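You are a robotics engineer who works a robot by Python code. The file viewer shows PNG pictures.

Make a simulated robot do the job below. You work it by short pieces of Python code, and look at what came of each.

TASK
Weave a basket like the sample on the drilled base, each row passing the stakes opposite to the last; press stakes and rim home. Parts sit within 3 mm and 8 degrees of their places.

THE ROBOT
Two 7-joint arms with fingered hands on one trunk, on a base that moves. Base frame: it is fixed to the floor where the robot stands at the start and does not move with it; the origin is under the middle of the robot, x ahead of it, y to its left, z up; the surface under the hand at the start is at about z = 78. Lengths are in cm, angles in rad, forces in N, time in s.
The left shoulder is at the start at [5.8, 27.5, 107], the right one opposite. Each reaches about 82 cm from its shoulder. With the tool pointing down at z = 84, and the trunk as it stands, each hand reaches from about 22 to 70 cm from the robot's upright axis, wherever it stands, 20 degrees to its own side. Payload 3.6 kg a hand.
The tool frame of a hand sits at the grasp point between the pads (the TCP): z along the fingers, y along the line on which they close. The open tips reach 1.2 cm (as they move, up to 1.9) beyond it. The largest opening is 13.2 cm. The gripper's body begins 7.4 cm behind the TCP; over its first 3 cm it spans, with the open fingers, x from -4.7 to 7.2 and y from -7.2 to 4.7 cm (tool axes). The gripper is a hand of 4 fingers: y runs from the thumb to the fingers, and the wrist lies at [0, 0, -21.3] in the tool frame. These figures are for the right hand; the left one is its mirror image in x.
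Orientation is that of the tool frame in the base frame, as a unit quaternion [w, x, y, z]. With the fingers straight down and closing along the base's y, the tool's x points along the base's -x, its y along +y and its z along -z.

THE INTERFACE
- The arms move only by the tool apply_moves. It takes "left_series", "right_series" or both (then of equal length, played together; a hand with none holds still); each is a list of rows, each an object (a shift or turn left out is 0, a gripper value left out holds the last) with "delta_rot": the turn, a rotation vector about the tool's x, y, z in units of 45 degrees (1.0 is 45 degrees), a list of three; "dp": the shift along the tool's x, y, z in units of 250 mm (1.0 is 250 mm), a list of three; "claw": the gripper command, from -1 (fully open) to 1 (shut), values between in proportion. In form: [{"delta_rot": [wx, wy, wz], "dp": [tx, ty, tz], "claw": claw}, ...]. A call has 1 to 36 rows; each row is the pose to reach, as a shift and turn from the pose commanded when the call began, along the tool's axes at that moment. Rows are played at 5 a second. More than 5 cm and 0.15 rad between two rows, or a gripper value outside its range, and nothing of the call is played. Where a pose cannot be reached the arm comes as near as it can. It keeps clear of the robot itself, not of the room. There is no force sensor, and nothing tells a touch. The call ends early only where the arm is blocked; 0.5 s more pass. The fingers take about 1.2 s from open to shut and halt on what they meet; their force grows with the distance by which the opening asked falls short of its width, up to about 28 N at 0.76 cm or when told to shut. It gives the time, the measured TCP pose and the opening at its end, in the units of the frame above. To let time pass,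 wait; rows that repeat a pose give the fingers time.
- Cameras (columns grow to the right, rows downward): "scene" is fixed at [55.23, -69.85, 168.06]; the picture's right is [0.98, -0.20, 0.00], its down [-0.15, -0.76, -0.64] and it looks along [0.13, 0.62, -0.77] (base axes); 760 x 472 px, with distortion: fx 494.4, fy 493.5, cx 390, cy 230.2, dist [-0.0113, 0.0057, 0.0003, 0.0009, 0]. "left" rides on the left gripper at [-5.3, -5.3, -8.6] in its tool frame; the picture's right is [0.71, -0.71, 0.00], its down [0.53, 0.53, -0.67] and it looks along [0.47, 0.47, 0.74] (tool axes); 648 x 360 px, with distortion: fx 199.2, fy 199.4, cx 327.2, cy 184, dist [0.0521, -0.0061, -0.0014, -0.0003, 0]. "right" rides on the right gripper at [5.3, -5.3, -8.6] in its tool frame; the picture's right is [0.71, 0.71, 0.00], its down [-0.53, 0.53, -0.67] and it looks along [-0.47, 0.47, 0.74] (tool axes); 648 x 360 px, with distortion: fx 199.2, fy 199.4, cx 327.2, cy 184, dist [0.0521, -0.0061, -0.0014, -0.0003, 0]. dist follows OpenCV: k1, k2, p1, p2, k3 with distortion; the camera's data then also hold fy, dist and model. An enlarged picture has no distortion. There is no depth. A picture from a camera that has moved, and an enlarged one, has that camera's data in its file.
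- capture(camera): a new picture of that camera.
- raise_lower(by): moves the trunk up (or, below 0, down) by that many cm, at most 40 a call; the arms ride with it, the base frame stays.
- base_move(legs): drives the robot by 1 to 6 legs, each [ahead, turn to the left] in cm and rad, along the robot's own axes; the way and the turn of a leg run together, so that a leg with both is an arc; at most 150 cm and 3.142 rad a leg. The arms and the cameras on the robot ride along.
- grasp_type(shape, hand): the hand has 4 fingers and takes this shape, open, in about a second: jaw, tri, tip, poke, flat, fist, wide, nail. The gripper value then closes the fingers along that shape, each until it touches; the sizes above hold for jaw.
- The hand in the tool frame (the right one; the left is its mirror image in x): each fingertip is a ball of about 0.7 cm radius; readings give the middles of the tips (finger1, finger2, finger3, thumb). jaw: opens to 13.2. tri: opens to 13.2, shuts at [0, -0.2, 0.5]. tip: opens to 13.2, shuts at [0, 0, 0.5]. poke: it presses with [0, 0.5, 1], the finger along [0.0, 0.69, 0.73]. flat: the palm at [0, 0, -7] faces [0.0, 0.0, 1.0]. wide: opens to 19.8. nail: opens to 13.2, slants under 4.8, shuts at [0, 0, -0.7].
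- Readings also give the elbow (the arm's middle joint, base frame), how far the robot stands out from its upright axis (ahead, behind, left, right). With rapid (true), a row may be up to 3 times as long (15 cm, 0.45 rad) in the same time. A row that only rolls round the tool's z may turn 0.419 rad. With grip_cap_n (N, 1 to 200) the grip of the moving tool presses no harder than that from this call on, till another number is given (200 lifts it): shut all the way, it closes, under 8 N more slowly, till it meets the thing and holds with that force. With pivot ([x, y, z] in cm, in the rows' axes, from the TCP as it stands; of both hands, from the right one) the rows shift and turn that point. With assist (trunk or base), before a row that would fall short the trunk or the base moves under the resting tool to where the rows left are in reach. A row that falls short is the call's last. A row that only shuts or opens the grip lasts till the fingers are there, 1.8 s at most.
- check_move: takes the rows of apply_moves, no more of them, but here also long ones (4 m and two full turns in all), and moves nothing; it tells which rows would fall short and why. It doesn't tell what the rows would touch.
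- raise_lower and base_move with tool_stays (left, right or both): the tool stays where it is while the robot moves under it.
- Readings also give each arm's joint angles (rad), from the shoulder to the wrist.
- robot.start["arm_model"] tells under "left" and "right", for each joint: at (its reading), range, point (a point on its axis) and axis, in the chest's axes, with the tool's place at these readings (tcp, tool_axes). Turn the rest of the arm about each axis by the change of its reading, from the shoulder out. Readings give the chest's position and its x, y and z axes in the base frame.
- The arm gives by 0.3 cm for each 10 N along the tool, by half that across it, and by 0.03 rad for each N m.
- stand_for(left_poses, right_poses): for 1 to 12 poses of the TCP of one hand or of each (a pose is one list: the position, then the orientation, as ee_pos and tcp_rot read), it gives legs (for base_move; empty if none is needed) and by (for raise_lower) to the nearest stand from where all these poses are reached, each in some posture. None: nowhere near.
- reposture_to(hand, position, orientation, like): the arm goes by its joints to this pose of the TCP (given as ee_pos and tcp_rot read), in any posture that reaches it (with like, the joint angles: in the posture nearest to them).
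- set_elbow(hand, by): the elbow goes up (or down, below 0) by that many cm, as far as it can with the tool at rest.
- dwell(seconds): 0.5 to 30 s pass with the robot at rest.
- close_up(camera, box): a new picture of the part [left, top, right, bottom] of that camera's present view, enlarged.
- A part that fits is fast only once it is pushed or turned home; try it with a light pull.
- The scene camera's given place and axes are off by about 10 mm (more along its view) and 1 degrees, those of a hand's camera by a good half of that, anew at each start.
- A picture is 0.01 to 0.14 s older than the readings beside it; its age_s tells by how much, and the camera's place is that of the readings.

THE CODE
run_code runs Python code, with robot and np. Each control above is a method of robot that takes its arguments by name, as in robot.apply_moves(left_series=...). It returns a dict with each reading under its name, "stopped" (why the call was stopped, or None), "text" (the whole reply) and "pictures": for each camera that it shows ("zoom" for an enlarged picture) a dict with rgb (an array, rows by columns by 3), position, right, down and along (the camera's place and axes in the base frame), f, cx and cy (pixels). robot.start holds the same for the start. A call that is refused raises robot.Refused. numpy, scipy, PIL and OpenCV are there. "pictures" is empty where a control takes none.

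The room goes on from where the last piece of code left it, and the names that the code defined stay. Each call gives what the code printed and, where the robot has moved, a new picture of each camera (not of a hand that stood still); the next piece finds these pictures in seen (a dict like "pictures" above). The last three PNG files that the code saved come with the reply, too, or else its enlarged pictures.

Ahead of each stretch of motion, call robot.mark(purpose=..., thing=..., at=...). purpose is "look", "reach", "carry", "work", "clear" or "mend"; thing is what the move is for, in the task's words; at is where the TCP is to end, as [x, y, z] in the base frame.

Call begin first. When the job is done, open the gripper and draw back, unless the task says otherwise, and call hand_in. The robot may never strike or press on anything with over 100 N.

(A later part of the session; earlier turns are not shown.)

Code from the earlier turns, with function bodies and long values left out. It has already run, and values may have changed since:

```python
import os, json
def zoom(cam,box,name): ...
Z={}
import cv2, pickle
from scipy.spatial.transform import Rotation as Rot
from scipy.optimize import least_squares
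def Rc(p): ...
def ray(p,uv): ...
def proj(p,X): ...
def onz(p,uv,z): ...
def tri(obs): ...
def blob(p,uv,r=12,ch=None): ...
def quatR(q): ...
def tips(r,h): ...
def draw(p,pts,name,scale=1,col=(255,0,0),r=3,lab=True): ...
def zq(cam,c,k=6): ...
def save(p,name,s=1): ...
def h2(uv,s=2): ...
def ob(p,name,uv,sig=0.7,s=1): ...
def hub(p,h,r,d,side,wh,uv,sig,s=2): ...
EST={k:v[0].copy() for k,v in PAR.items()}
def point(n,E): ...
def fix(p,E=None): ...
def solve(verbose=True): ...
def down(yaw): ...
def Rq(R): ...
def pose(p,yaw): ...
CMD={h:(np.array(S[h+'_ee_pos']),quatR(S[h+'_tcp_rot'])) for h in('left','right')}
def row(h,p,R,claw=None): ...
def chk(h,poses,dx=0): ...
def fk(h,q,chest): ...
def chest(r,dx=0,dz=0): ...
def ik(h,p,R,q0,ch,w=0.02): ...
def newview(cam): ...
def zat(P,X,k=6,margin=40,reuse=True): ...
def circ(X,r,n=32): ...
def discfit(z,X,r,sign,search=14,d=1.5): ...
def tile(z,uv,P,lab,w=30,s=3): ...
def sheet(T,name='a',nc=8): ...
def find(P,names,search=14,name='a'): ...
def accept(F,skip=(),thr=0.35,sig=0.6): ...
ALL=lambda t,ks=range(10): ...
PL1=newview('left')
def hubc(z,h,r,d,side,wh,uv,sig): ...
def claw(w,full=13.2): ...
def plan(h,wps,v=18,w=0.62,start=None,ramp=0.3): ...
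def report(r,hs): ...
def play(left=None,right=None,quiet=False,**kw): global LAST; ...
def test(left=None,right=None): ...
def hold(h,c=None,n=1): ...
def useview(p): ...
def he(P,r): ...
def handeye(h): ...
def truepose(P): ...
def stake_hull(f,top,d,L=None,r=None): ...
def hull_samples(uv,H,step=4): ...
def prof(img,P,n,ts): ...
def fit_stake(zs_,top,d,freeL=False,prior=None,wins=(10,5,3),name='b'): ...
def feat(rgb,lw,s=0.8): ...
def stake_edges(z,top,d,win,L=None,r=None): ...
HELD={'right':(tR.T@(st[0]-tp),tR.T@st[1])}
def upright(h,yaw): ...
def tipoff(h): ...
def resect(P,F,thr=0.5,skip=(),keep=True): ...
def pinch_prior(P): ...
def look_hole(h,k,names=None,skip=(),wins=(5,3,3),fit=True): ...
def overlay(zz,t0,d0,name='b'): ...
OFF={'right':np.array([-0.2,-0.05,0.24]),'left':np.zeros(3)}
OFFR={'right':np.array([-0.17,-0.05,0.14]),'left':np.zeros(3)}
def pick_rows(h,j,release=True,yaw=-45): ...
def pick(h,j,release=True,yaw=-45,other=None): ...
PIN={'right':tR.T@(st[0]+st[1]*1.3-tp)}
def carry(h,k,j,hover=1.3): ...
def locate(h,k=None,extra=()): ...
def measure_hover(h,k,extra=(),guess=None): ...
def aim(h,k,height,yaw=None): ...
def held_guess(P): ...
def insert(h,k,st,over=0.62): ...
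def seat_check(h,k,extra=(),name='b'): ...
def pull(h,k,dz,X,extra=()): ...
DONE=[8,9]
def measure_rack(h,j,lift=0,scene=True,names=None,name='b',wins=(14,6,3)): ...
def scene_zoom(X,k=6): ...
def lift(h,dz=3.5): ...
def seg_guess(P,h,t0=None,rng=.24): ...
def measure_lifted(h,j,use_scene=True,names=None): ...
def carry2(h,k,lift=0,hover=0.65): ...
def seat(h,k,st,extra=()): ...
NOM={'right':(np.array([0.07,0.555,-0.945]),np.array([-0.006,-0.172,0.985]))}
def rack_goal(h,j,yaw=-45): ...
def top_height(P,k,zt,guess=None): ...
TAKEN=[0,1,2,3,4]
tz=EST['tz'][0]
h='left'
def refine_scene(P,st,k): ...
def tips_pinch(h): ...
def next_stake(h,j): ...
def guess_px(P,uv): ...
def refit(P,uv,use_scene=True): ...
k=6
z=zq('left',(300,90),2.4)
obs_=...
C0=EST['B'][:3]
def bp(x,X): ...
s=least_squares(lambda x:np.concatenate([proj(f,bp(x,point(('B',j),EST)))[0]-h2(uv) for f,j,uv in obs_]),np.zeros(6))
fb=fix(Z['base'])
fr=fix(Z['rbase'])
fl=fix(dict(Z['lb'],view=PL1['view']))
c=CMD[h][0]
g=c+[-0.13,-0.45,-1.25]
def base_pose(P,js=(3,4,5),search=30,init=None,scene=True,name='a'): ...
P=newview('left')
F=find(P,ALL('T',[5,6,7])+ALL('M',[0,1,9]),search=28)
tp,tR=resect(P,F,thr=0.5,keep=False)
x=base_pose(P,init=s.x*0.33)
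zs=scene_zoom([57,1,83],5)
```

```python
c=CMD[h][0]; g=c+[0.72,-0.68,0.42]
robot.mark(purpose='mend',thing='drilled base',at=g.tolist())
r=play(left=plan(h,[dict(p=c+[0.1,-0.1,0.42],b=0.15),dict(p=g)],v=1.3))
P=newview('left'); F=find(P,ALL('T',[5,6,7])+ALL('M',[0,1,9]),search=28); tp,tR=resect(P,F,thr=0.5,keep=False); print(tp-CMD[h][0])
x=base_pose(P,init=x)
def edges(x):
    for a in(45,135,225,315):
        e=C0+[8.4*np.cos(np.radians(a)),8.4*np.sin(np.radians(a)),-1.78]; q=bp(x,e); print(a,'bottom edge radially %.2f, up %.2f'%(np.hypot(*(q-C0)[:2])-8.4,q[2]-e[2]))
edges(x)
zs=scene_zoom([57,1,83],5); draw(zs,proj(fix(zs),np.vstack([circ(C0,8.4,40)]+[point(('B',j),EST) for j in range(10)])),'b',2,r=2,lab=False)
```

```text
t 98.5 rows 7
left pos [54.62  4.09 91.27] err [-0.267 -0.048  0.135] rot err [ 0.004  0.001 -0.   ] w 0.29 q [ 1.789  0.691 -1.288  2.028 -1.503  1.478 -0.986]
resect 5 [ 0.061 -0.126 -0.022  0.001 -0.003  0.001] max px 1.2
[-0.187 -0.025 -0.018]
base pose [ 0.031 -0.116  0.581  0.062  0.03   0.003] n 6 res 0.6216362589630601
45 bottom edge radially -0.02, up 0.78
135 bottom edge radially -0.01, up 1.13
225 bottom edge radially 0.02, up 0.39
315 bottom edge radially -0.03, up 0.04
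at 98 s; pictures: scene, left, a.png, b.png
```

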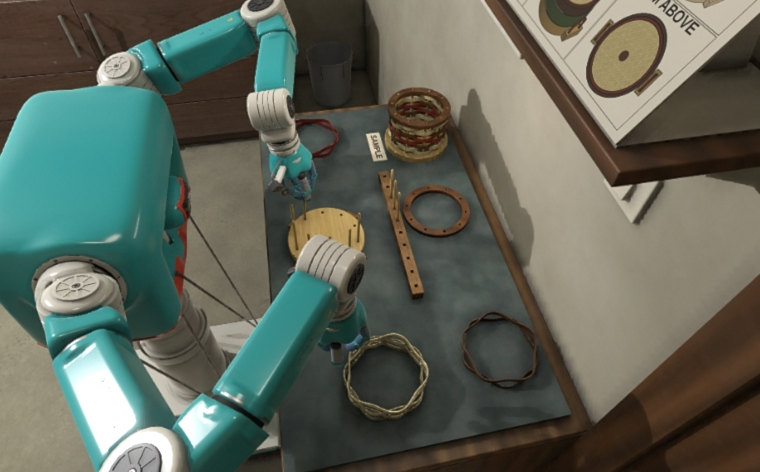

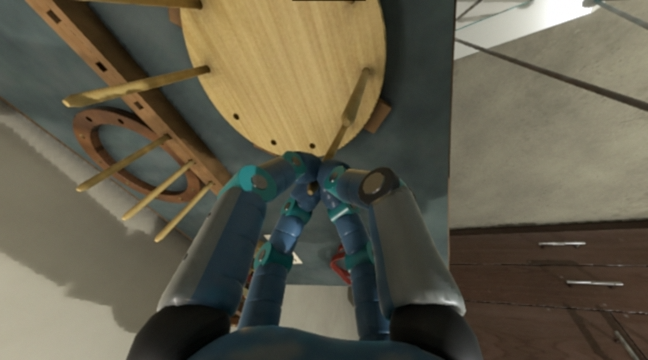

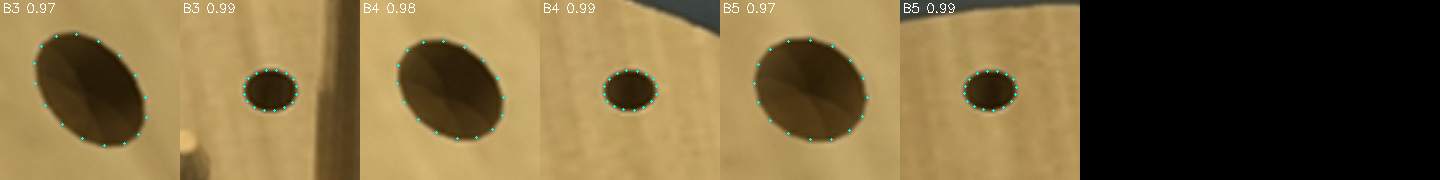

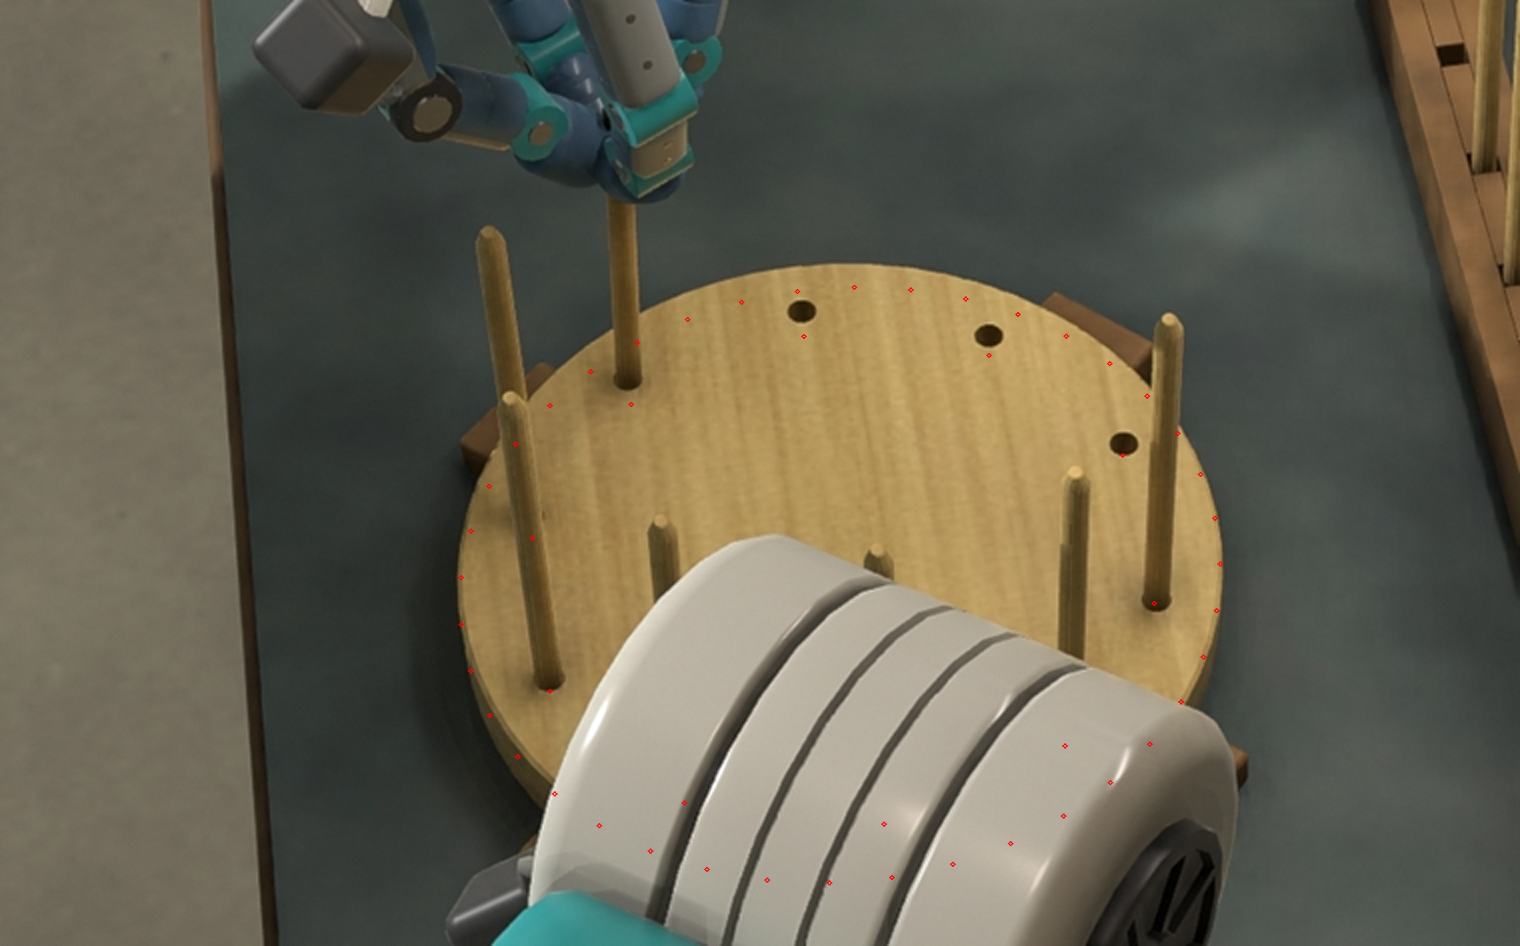

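```python
c=CMD[h][0]; g=np.array([54.17,5.2,89.65])
robot.mark(purpose='mend',thing='drilled base',at=g.tolist())
r=play(left=plan(h,[dict(p=c+[-0.15,0.2,-0.5],b=0.2),dict(p=[54.2,5.12,90.15],b=0.2),dict(p=g)],v=1.5))
P=newview('left'); F=find(P,ALL('T',[5,6,7])+ALL('M',[0,1,9]),search=28); tp,tR=resect(P,F,thr=0.5,keep=False); print(tp-CMD[h][0])
x=base_pose(P); edges(x)
zt=zat(P,tp+tR@HELD[h][0],reuse=False); X=top_height(P,k,zt)
zs=scene_zoom([57,1,83],5); draw(zs,proj(fix(zs),np.vstack([circ(C0,8.4,40)]+[point(('B',j),EST)+[0,0,dz_] for j in range(10) for dz_ in(0,10.2)])),'b',2,r=2,lab=False)
```

```text
t 100.8 rows 9
left pos [54.06  5.23 90.27] err [-0.11  0.03  0.62] rot err [-0.001 -0.003 -0.001] w 0.29 q [ 1.763  0.719 -1.299  2.089 -1.536  1.463 -0.958]
resect 5 [ 0.028  0.008 -0.026  0.    -0.004 -0.001] max px 0.7
[-0.201 -0.108  0.332]
base pose [-0.002  0.015 -0.04  -0.002 -0.005 -0.001] n 6 res 1.04121976065566
45 bottom edge radially 0.01, up -0.02
135 bottom edge radially 0.00, up -0.08
225 bottom edge radially -0.01, up -0.06
315 bottom edge radially -0.00, up 0.00
stake top [54.311  5.135 91.149] bot [54.33   5.08  79.509] L 11.640 r 0.302 n [62] med px 0.54
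lateral [-0.014  0.047] above base 10.002
at 101 s; pictures: scene, left, a.png, b.png
```

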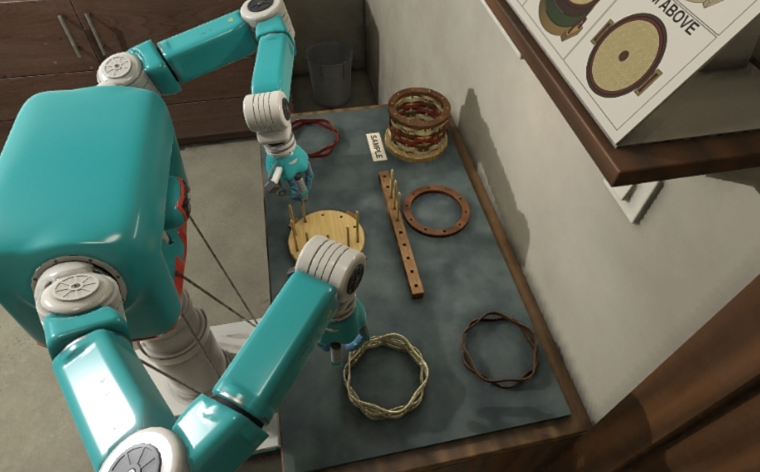

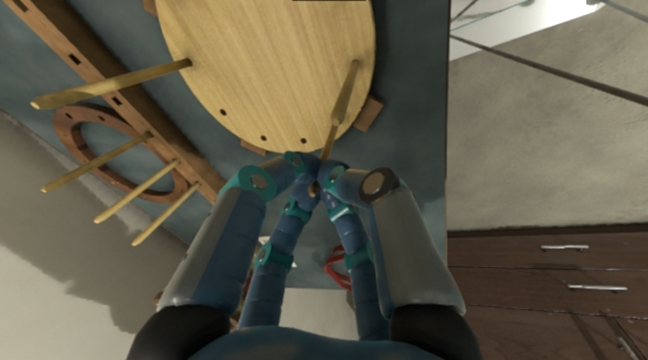

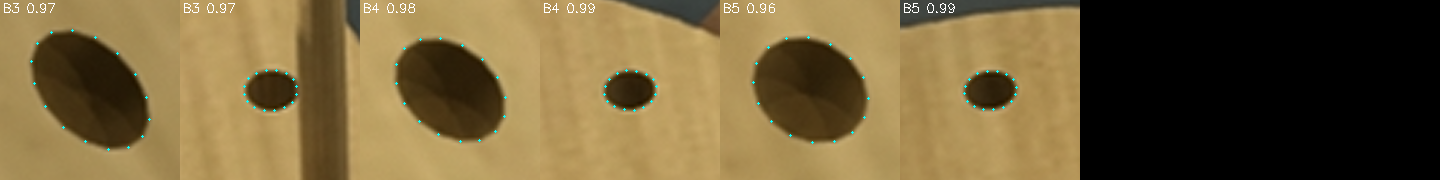

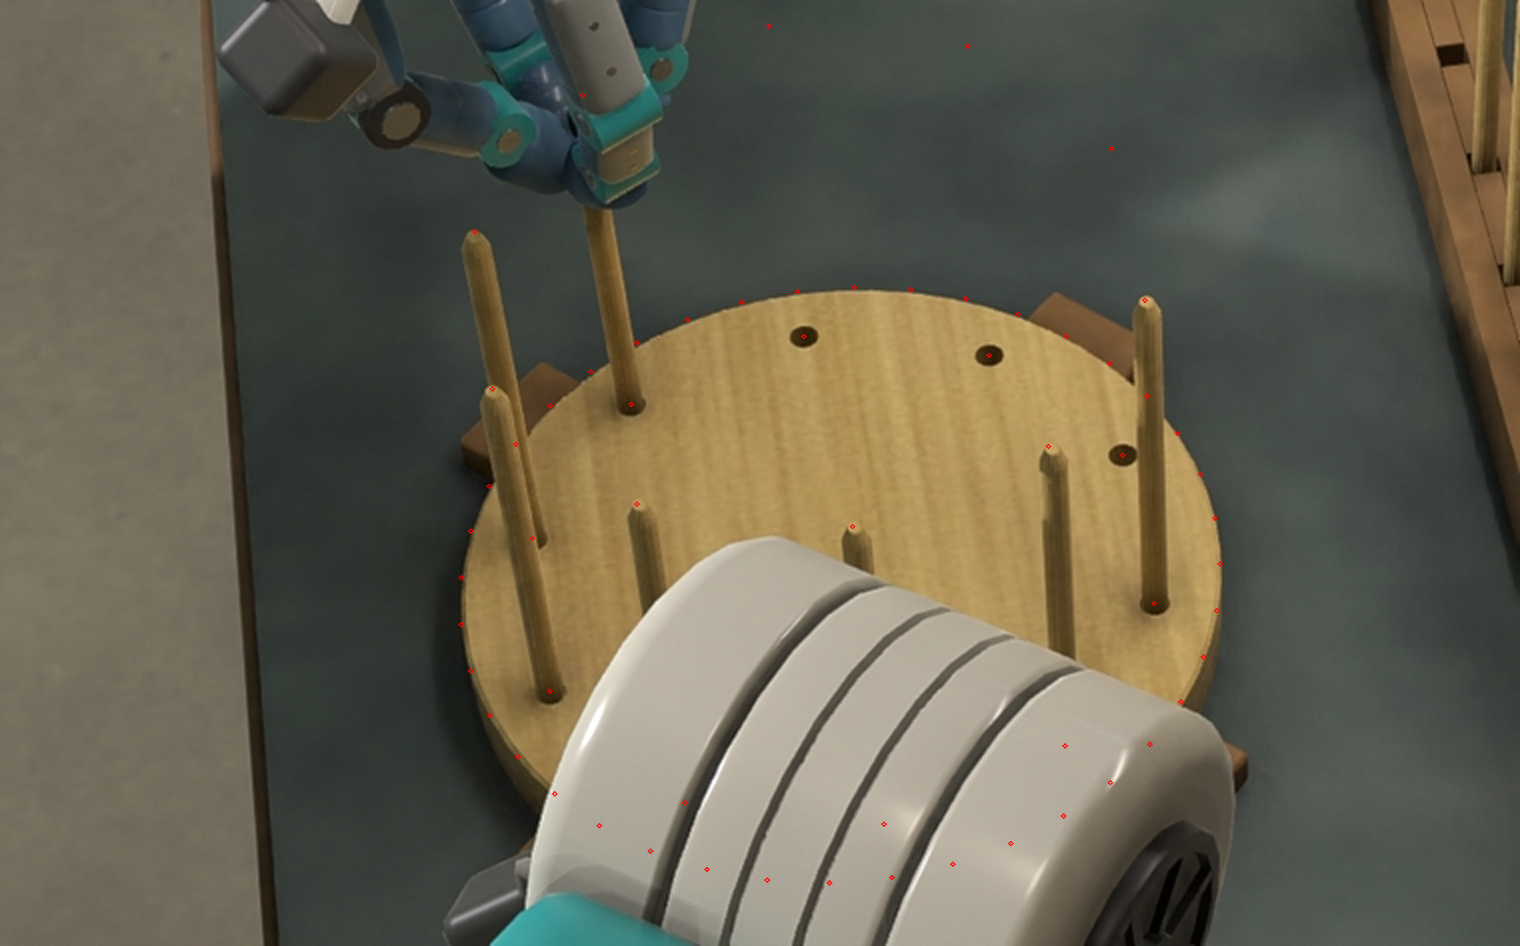

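```python
_point=point
def point(n,E):
    if n[0]=='U': return _point(('B',n[1]),E)+[0,0,10.18]
    return _point(n,E)
DONE.append(6)
robot.mark(purpose='clear',thing='stake',at=(CMD[h][0]+[0,0,0.42]).tolist())
play(left=plan(h,[dict(p=CMD[h][0]+[0,0,0.42])],v=2.5),quiet=True)
NOM['left']=(np.array([-0.2,0.33,-1.0]),np.array([0.08,-0.11,0.99]))
def next_stake(h,j):
    r=pick(h,j)
    assert np.abs(np.array(r[h+'_fingertips'])[:,:2]).max()<1.0
    TAKEN.append(j); lift(h)
    P,tp,tR=measure_rack(h,j,names=ALL('T',[i for i in range(10) if i not in TAKEN])+ALL('S',[0,1,2,3,9])+ALL('M',[3,4,5,6,7,8,9])+ALL('B',[i for i in range(10) if i not in DONE])); OFFR[h]=tp-CMD[h][0]
    return P
P=next_stake('left',7)
z=zq('left',(335,140),3); save(z,'b',2); print(z['cx'],z['cy'],z['f']); ZL=z
zs=scene_zoom([57,1,85],5); draw(zs,proj(fix(zs),np.vstack([point(('B',j),EST)+[0,0,dz_] for j in range(10) for dz_ in(0,10.2)])),'c',2,r=2,lab=False)
```

```text
t 106.9 rows 12
left pos [74.74  8.54 90.2 ] err [-0.153  0.065  0.219] rot err [-0.005  0.    -0.005] w 0.28 q [ 1.742  0.552 -1.349  1.187 -1.534  1.522 -1.367]
[[-0.64, -0.06, 0.47], [-0.01, 0.56, 0.52], [0.73, -0.01, 0.39], [-0.02, -0.63, 0.43]]
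t 108.5 rows 6
left pos [74.69  8.34 93.65] err [-0.203 -0.135  0.169] rot err [-0.005  0.    -0.005] w 0.29 q [ 1.794  0.557 -1.325  1.159 -1.501  1.576 -1.386]
[[-0.49, 0.02, 0.5], [-0.01, 0.56, 0.52], [0.73, -0.01, 0.39], [-0.02, -0.63, 0.43]]
resect 10 [ 0.005 -0.051  0.088  0.001 -0.006  0.   ] max px 22.8
[('T', 6), ('S', 0), ('S', 9), ('M', 5), ('M', 6), ('M', 7), ('M', 8), ('B', 3), ('B', 4), ('B', 5)] true-cmd [-0.157 -0.126 -0.063] rot [-0.005 -0.002 -0.007]
301.0 310.7 605.3
at 109 s; pictures: scene, left, a.png, b.png, c.png
```

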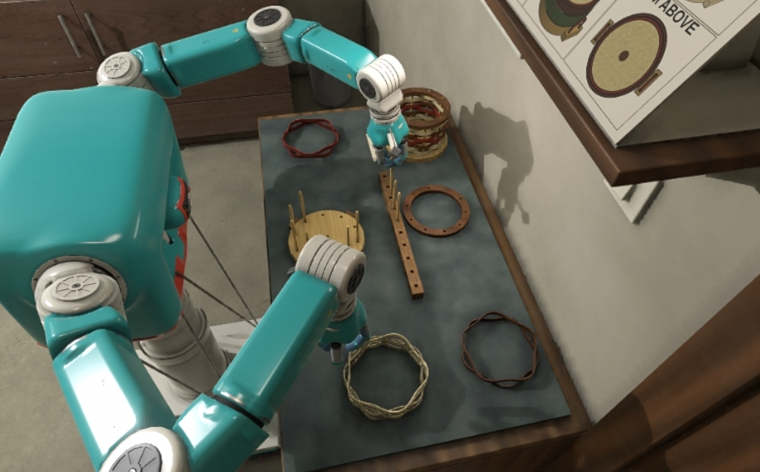

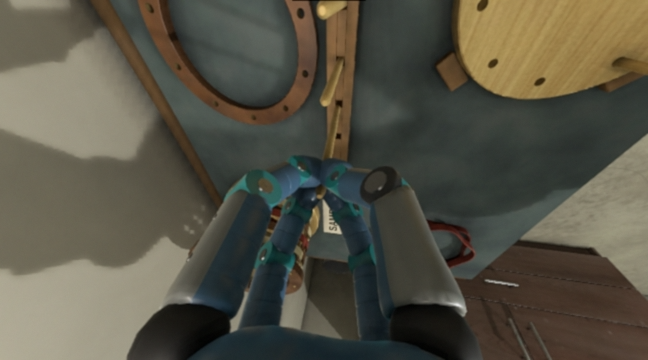

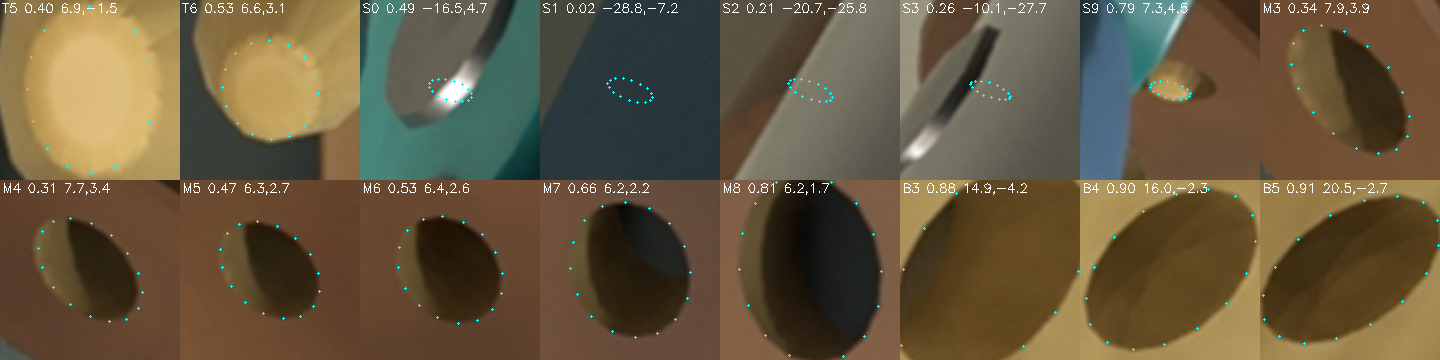

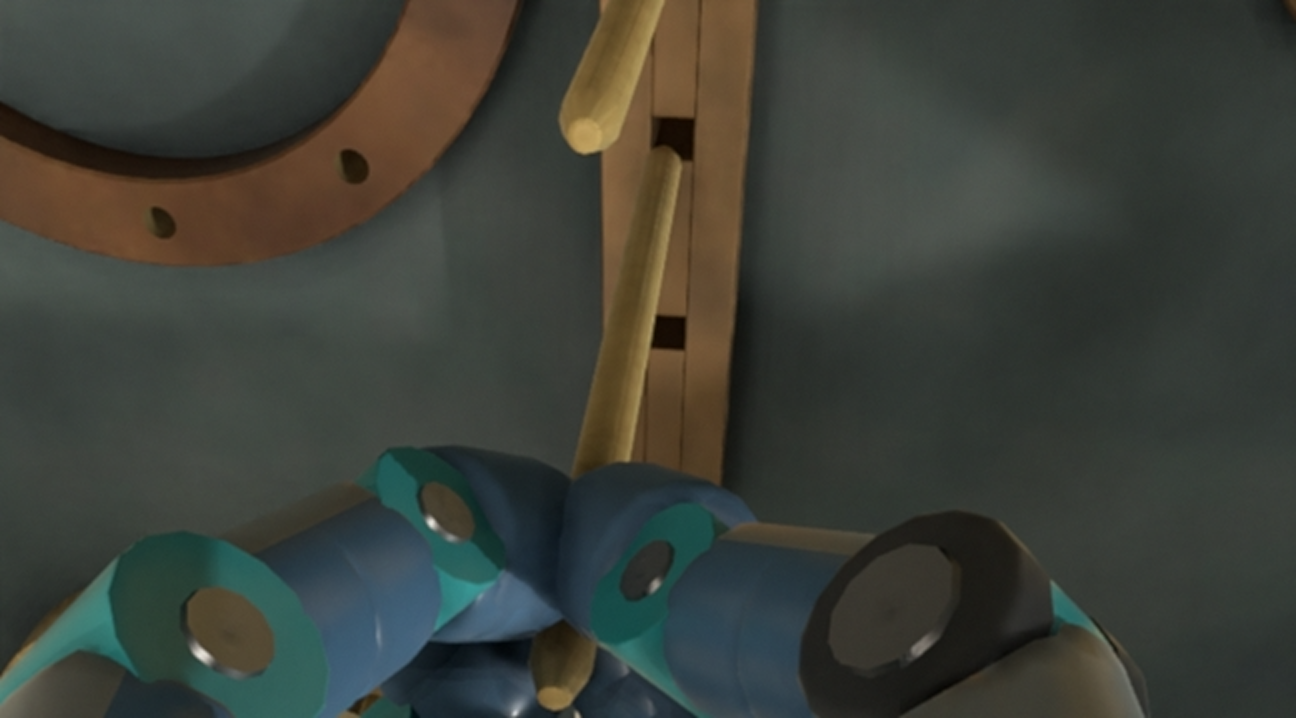

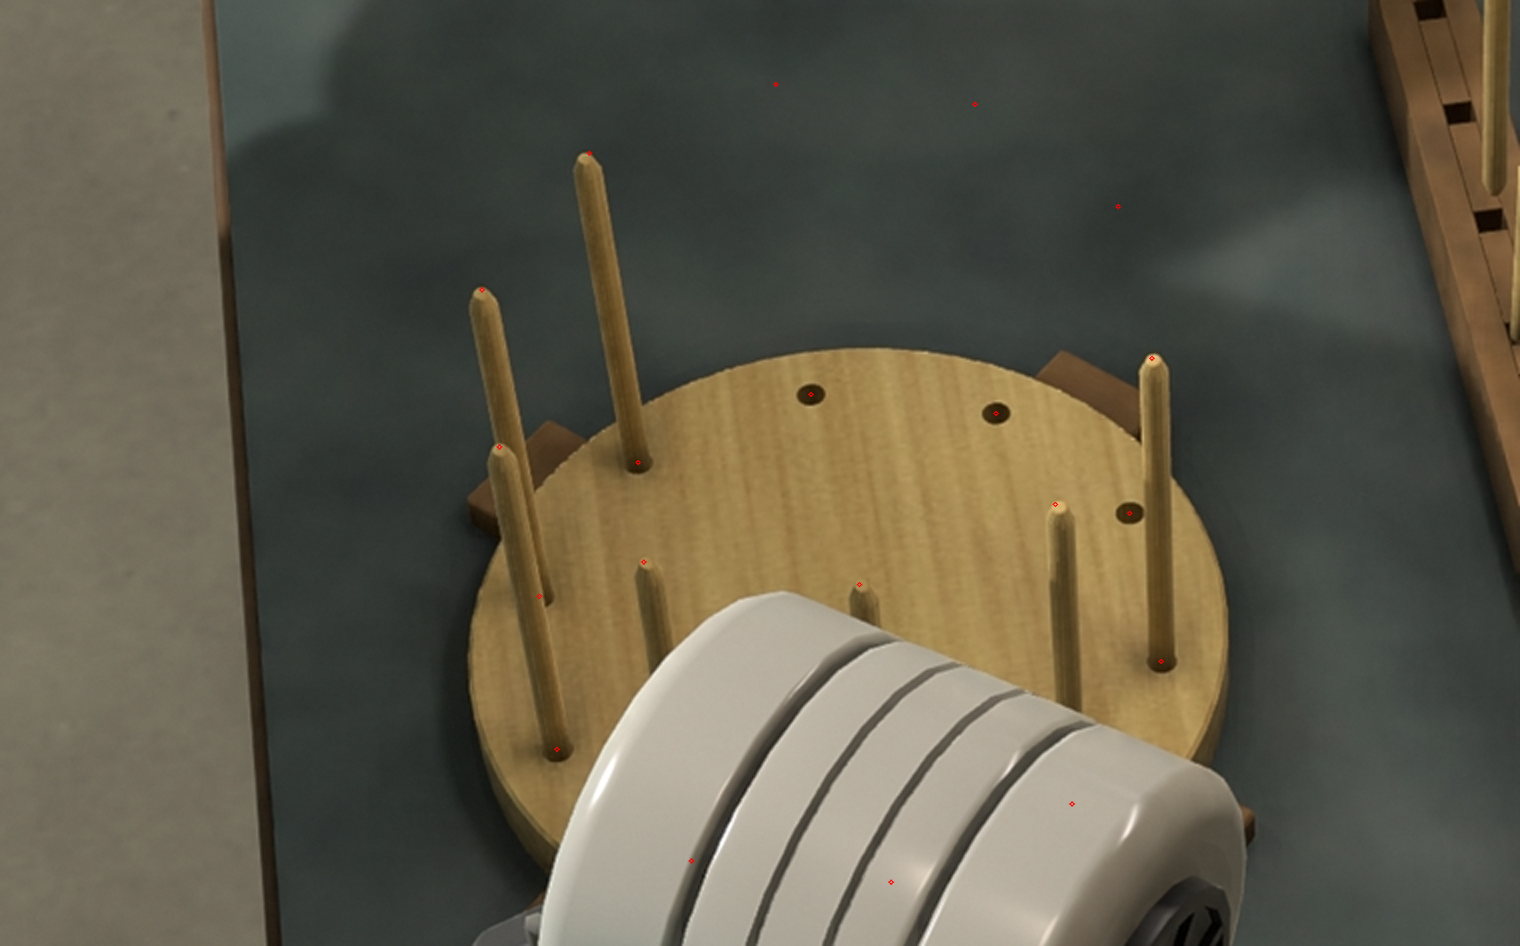

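```python
st=refit(P,(337.6,108.1)); os.replace('b.png','c.png')
k=5; OFF[h]=np.array([-0.2,-0.14,0.02]); carry2(h,k,hover=0.6)
EX=ALL('T',[5,6])+ALL('U',[6,7,2])+ALL('M',[0,1,9])
P,tp,tR,st=measure_hover(h,k,guess=held_guess,extra=ALL('T',[5,6])); s2=refine_scene(P,st,k)
```

```text
stake top [74.679  8.585 94.558] bot [74.919  8.276 82.924] L 11.640 r 0.305 n [145, 59] med px 0.27
stake top [74.677  8.575 94.568] bot [74.918  8.276 82.935] L 11.640 r 0.305 n [146, 60, 127] med px 0.26
held (array([ 0.106,  0.241, -1.144]), array([ 0.052, -0.111,  0.992])) pinch [0.173 0.096 0.146] from tips [0.2   0.025 0.35 ]
t 110.2 rows 7
left pos [58.55  6.28 92.39] err [-0.141 -0.103  0.24 ] rot err [-0.003  0.002  0.003] w 0.3 q [ 1.82   0.691 -1.321  1.852 -1.426  1.573 -0.726]
[[-0.47, 0.03, 0.39], [-0.01, 0.56, 0.52], [0.73, -0.01, 0.39], [-0.02, -0.63, 0.43]]
resect 3 [ 0.061  0.053  0.038 -0.     0.001  0.   ] max px 0.5
[('B', 3), ('B', 4), ('T', 6)] true-cmd [-0.097 -0.06   0.06 ] rot [-0.002  0.002  0.002]
stake top [58.546  6.517 93.366] bot [58.55   6.488 81.726] L 11.640 r 0.305 n [151, 59] med px 0.27
held (array([ 0.102,  0.244, -1.143]), array([ 0.049, -0.111,  0.993])) tip-hole [0.113 0.053 0.639] dir [ 0.    -0.002 -1.   ]
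stake top [58.547  6.53  93.355] bot [58.55   6.489 81.715] L 11.640 r 0.305 n [147, 59, 109] med px 0.29
with scene: tip-hole [0.114 0.054 0.628] dir [ 0.    -0.003 -1.   ]
at 110 s; pictures: scene, left, c.png, a.png, b.png
```

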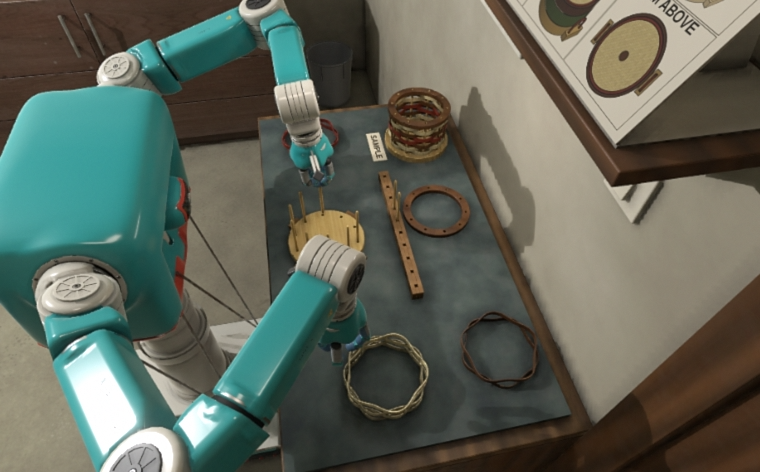

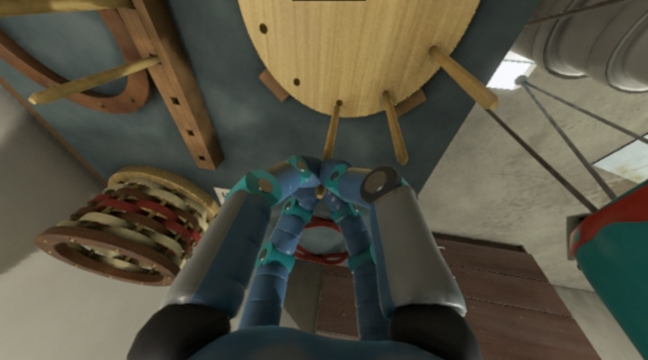

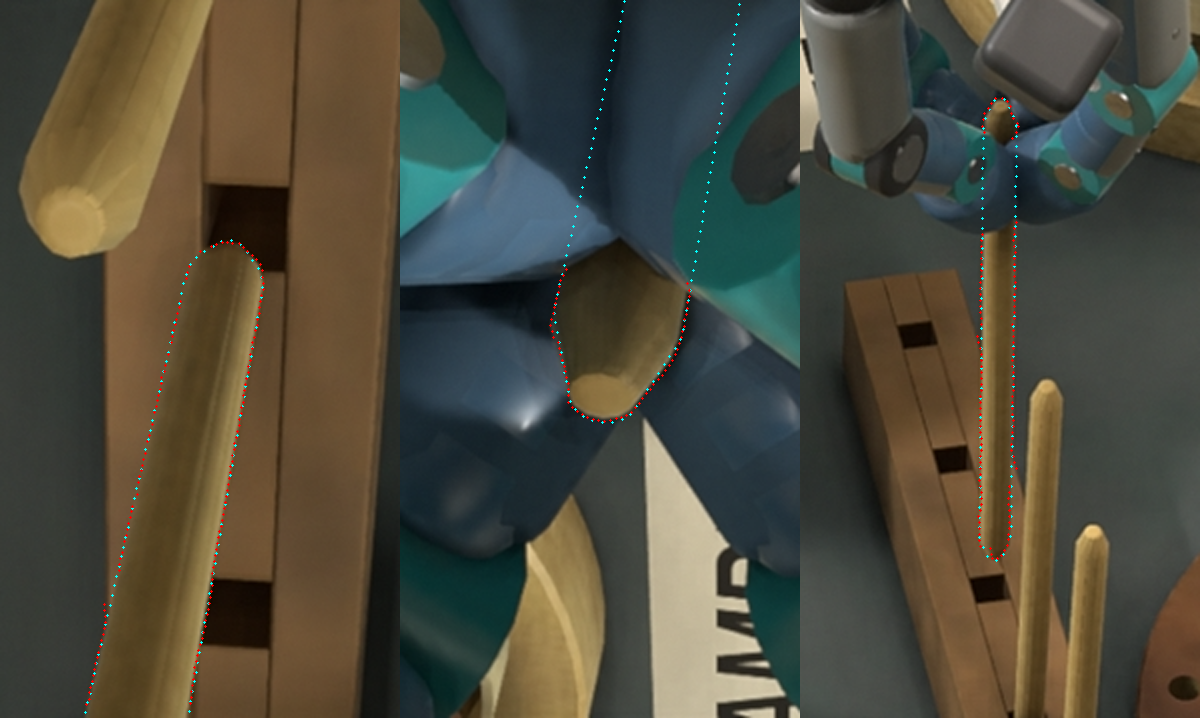

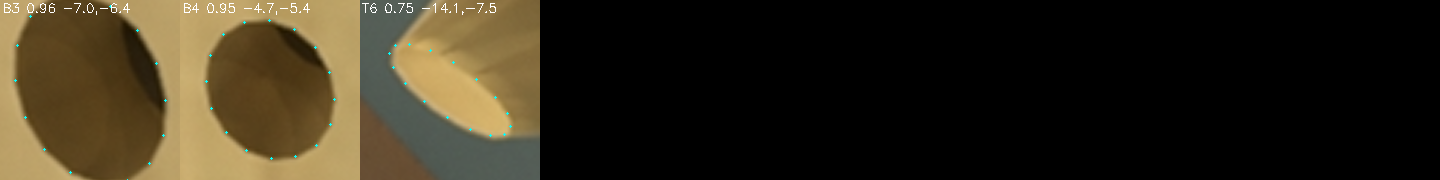

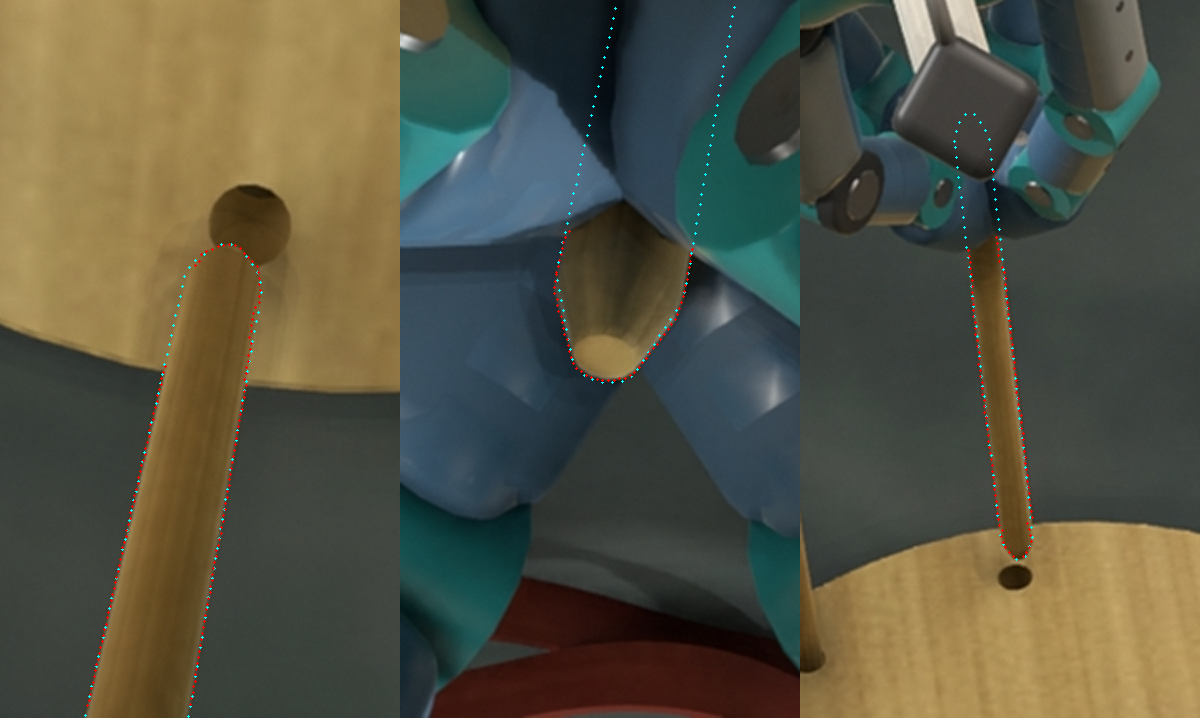

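```python
def base_rise(js=(3,4)):
    for j in js:
        X=point(('B',j),EST); z=scene_zoom(X); uv,sc,s,C=discfit(z,X,0.335,1,search=10); print('scene hole',j,'score %.2f'%sc,'shift px',s,'rise ~%.2f cm'%(-s[1]/16.5))
HELD[h]=(tR.T@(s2[0]-tp),tR.T@s2[1]); PIN[h]=HELD[h][0]+1.3*HELD[h][1]
ok=seat(h,k,s2); base_rise()
```

```text
t 112.3 rows 8
left pos [58.3   6.32 90.23] err [-0.277 -0.008  0.728] rot err [-0.004 -0.002  0.   ] w 0.35 q [ 1.787  0.677 -1.344  1.869 -1.473  1.543 -0.707]
[[-0.47, 0.03, 0.39], [-0.01, 0.56, 0.52], [0.73, -0.01, 0.39], [-0.02, -0.63, 0.43]]
resect 2 [-0.011  0.043  0.002 -0.001 -0.     0.   ] max px 0.2
[('B', 3), ('B', 4)] true-cmd [-0.084 -0.205  0.556] rot [-0.004 -0.003 -0.001]
force along z ~ 16.5 N
rigid-hold top above base 10.08
stake top [58.461  6.309 91.302] bot [58.436  6.454 79.663] L 11.640 r 0.284 n [61] med px 0.55
lateral [ 0.024 -0.126] above base 10.155
t 113.3 rows 4
left pos [58.29  6.3  90.29] err [-0.274 -0.091  0.022] rot err [-0.002  0.004  0.003] w 0.32 q [ 1.791  0.681 -1.342  1.871 -1.464  1.548 -0.709]
resect 2 [-0.069 -0.008 -0.011 -0.    -0.001  0.001] max px 0.5
[('B', 3), ('B', 4)] true-cmd [-0.15  -0.103 -0.089] rot [-0.001  0.005  0.001]
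force along z ~ -5.0 N
rigid-hold top above base 10.20
stake top [58.364  6.501 91.329] bot [58.449  6.426 79.689] L 11.640 r 0.287 n [58] med px 0.71
lateral [-0.073  0.066] above base 10.182
holds
scene hole 3 score 0.97 shift px [-0.2 -0.2] rise ~0.01 cm
scene hole 4 score 0.99 shift px [ 0.3 -0. ] rise ~0.00 cm
at 113 s; pictures: scene, left, c.png, a.png, b.png
```

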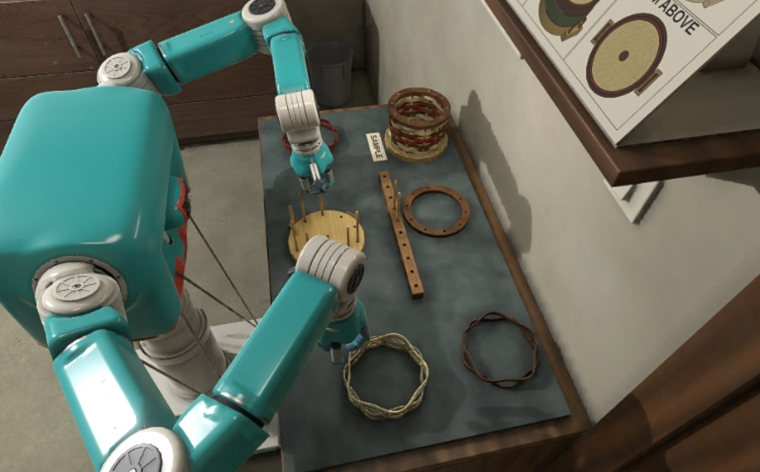

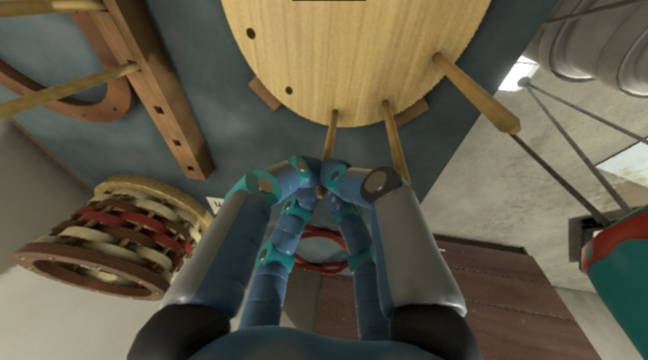

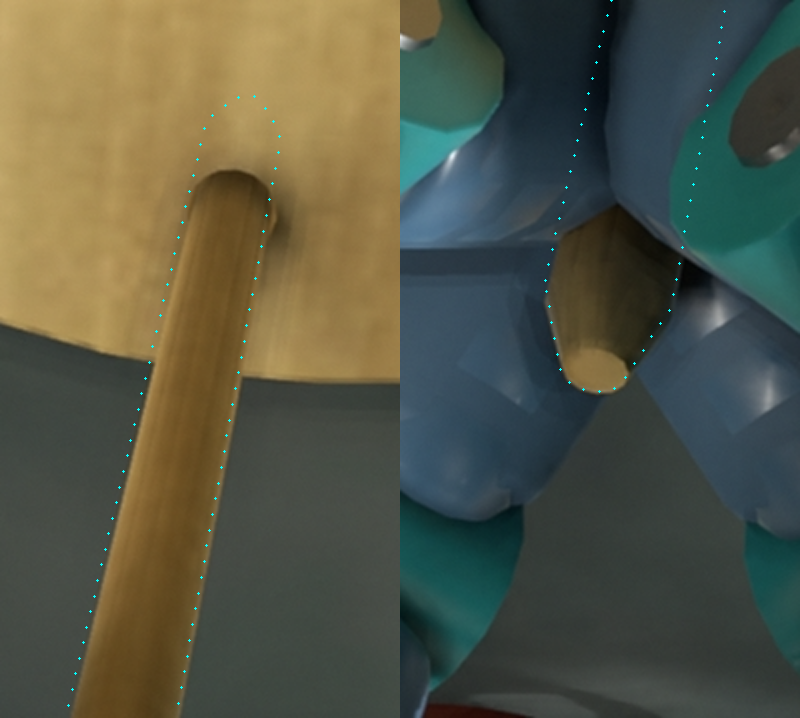

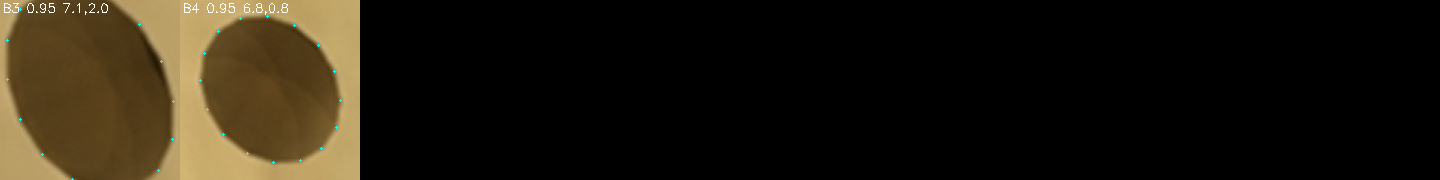

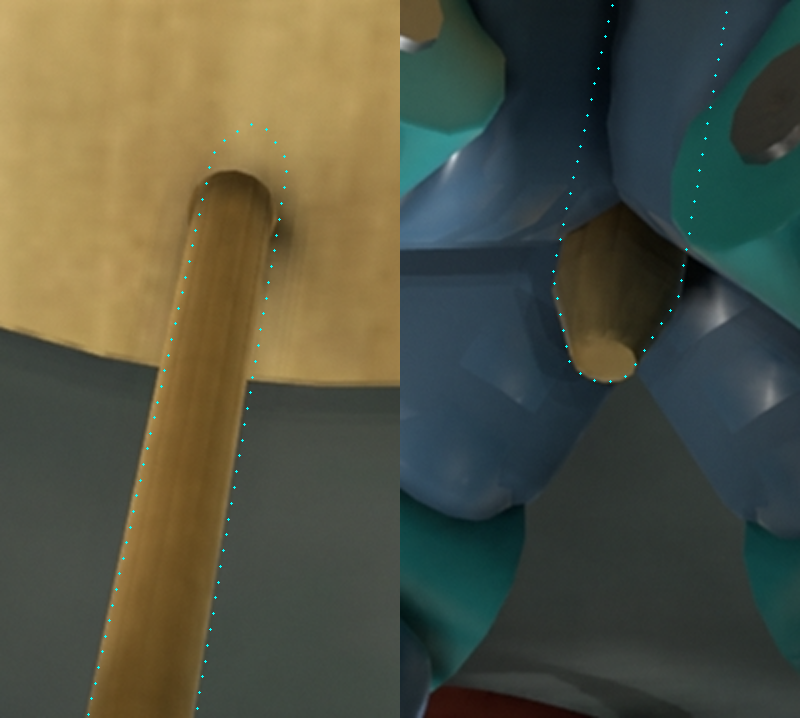

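```python
g=CMD[h][0]+[0.03,-0.04,0.16]
robot.mark(purpose='work',thing='stake',at=g.tolist())
play(left=plan(h,[dict(p=g)],v=1.5)); base_rise()
```

```text
t 113.8 rows 2
left pos [58.37  6.42 90.42] err [-0.224  0.069 -0.008] rot err [-0.002  0.004  0.001] w 0.31 q [ 1.792  0.681 -1.34   1.866 -1.461  1.55  -0.712]
scene hole 3 score 0.97 shift px [ 0.4 -1.3] rise ~0.08 cm
scene hole 4 score 0.99 shift px [ 0.6 -1.6] rise ~0.10 cm
at 114 s; pictures: scene, 645_zoom.png, 646_zoom.png
```

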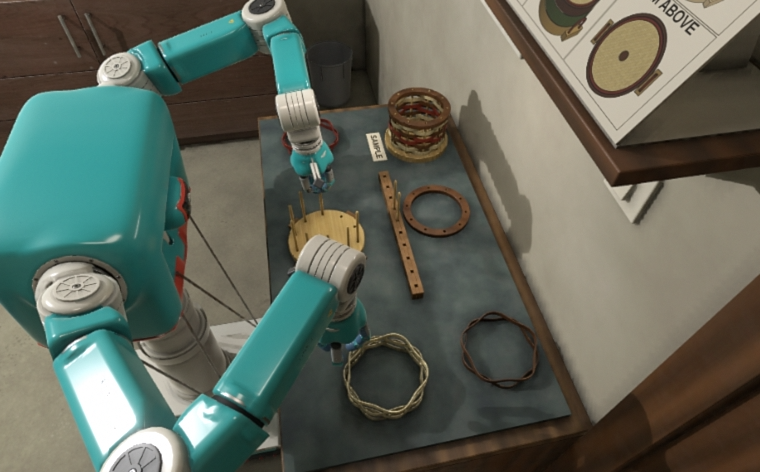

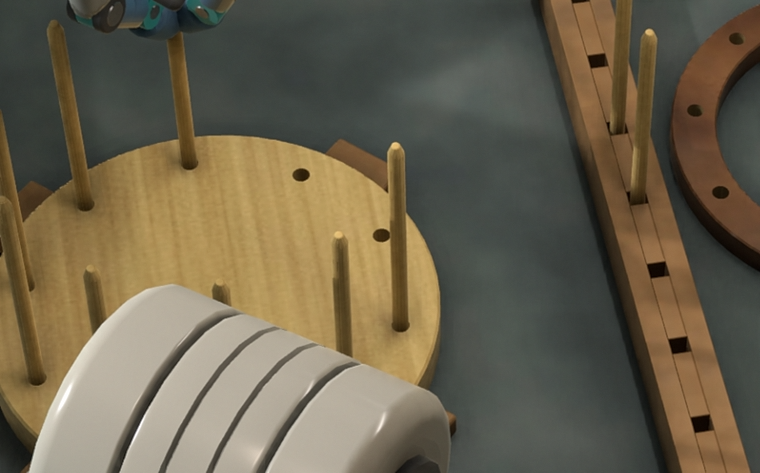

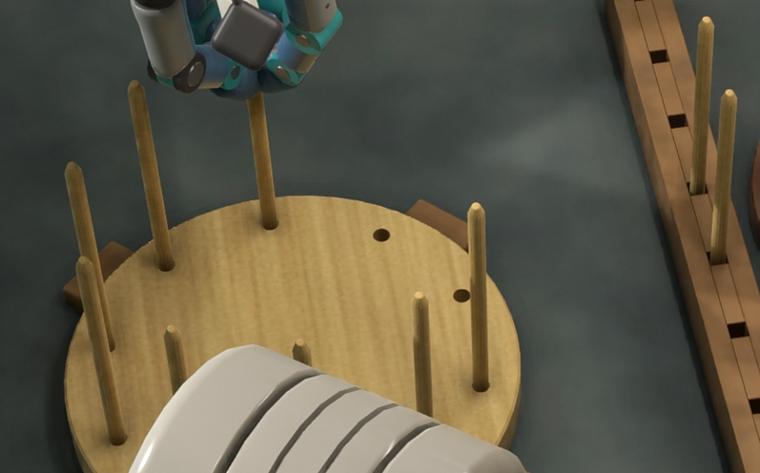

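```python
NOM['left']=(np.array([0.0,0.28,-1.03]),np.array([0.06,-0.11,0.992]))
P=next_stake('left',6)
ZL=zq('left',(335,140),3); save(ZL,'b',2); print(ZL['cx'],ZL['cy'],ZL['f'])
```

```text
t 118.9 rows 11
left pos [74.89  5.05 90.01] err [-0.165  0.07   0.046] rot err [ 0.001  0.004 -0.002] w 0.19 q [ 1.78   0.424 -1.361  1.038 -1.52   1.546 -1.382]
[[-0.67, -0.01, 0.51], [0.06, 0.66, 0.52], [0.6, 0.05, 0.48], [0.01, -0.6, 0.39]]
t 120.4 rows 6
left pos [74.96  4.97 93.55] err [-0.095 -0.01   0.086] rot err [-0.002  0.003 -0.002] w 0.18 q [ 1.834  0.426 -1.339  0.998 -1.491  1.6   -1.408]
[[-0.67, -0.01, 0.51], [0.06, 0.66, 0.52], [0.6, 0.05, 0.48], [0.01, -0.6, 0.39]]
resect 9 [-0.004 -0.01   0.033 -0.002 -0.003 -0.   ] max px 0.7
[('T', 5), ('S', 9), ('M', 5), ('M', 6), ('M', 7), ('M', 8), ('M', 9), ('B', 3), ('B', 4)] true-cmd [-0.04  -0.107 -0.035] rot [-0.001  0.002 -0.004]
301.0 310.7 605.3
at 120 s; pictures: scene, left, a.png, b.png
```

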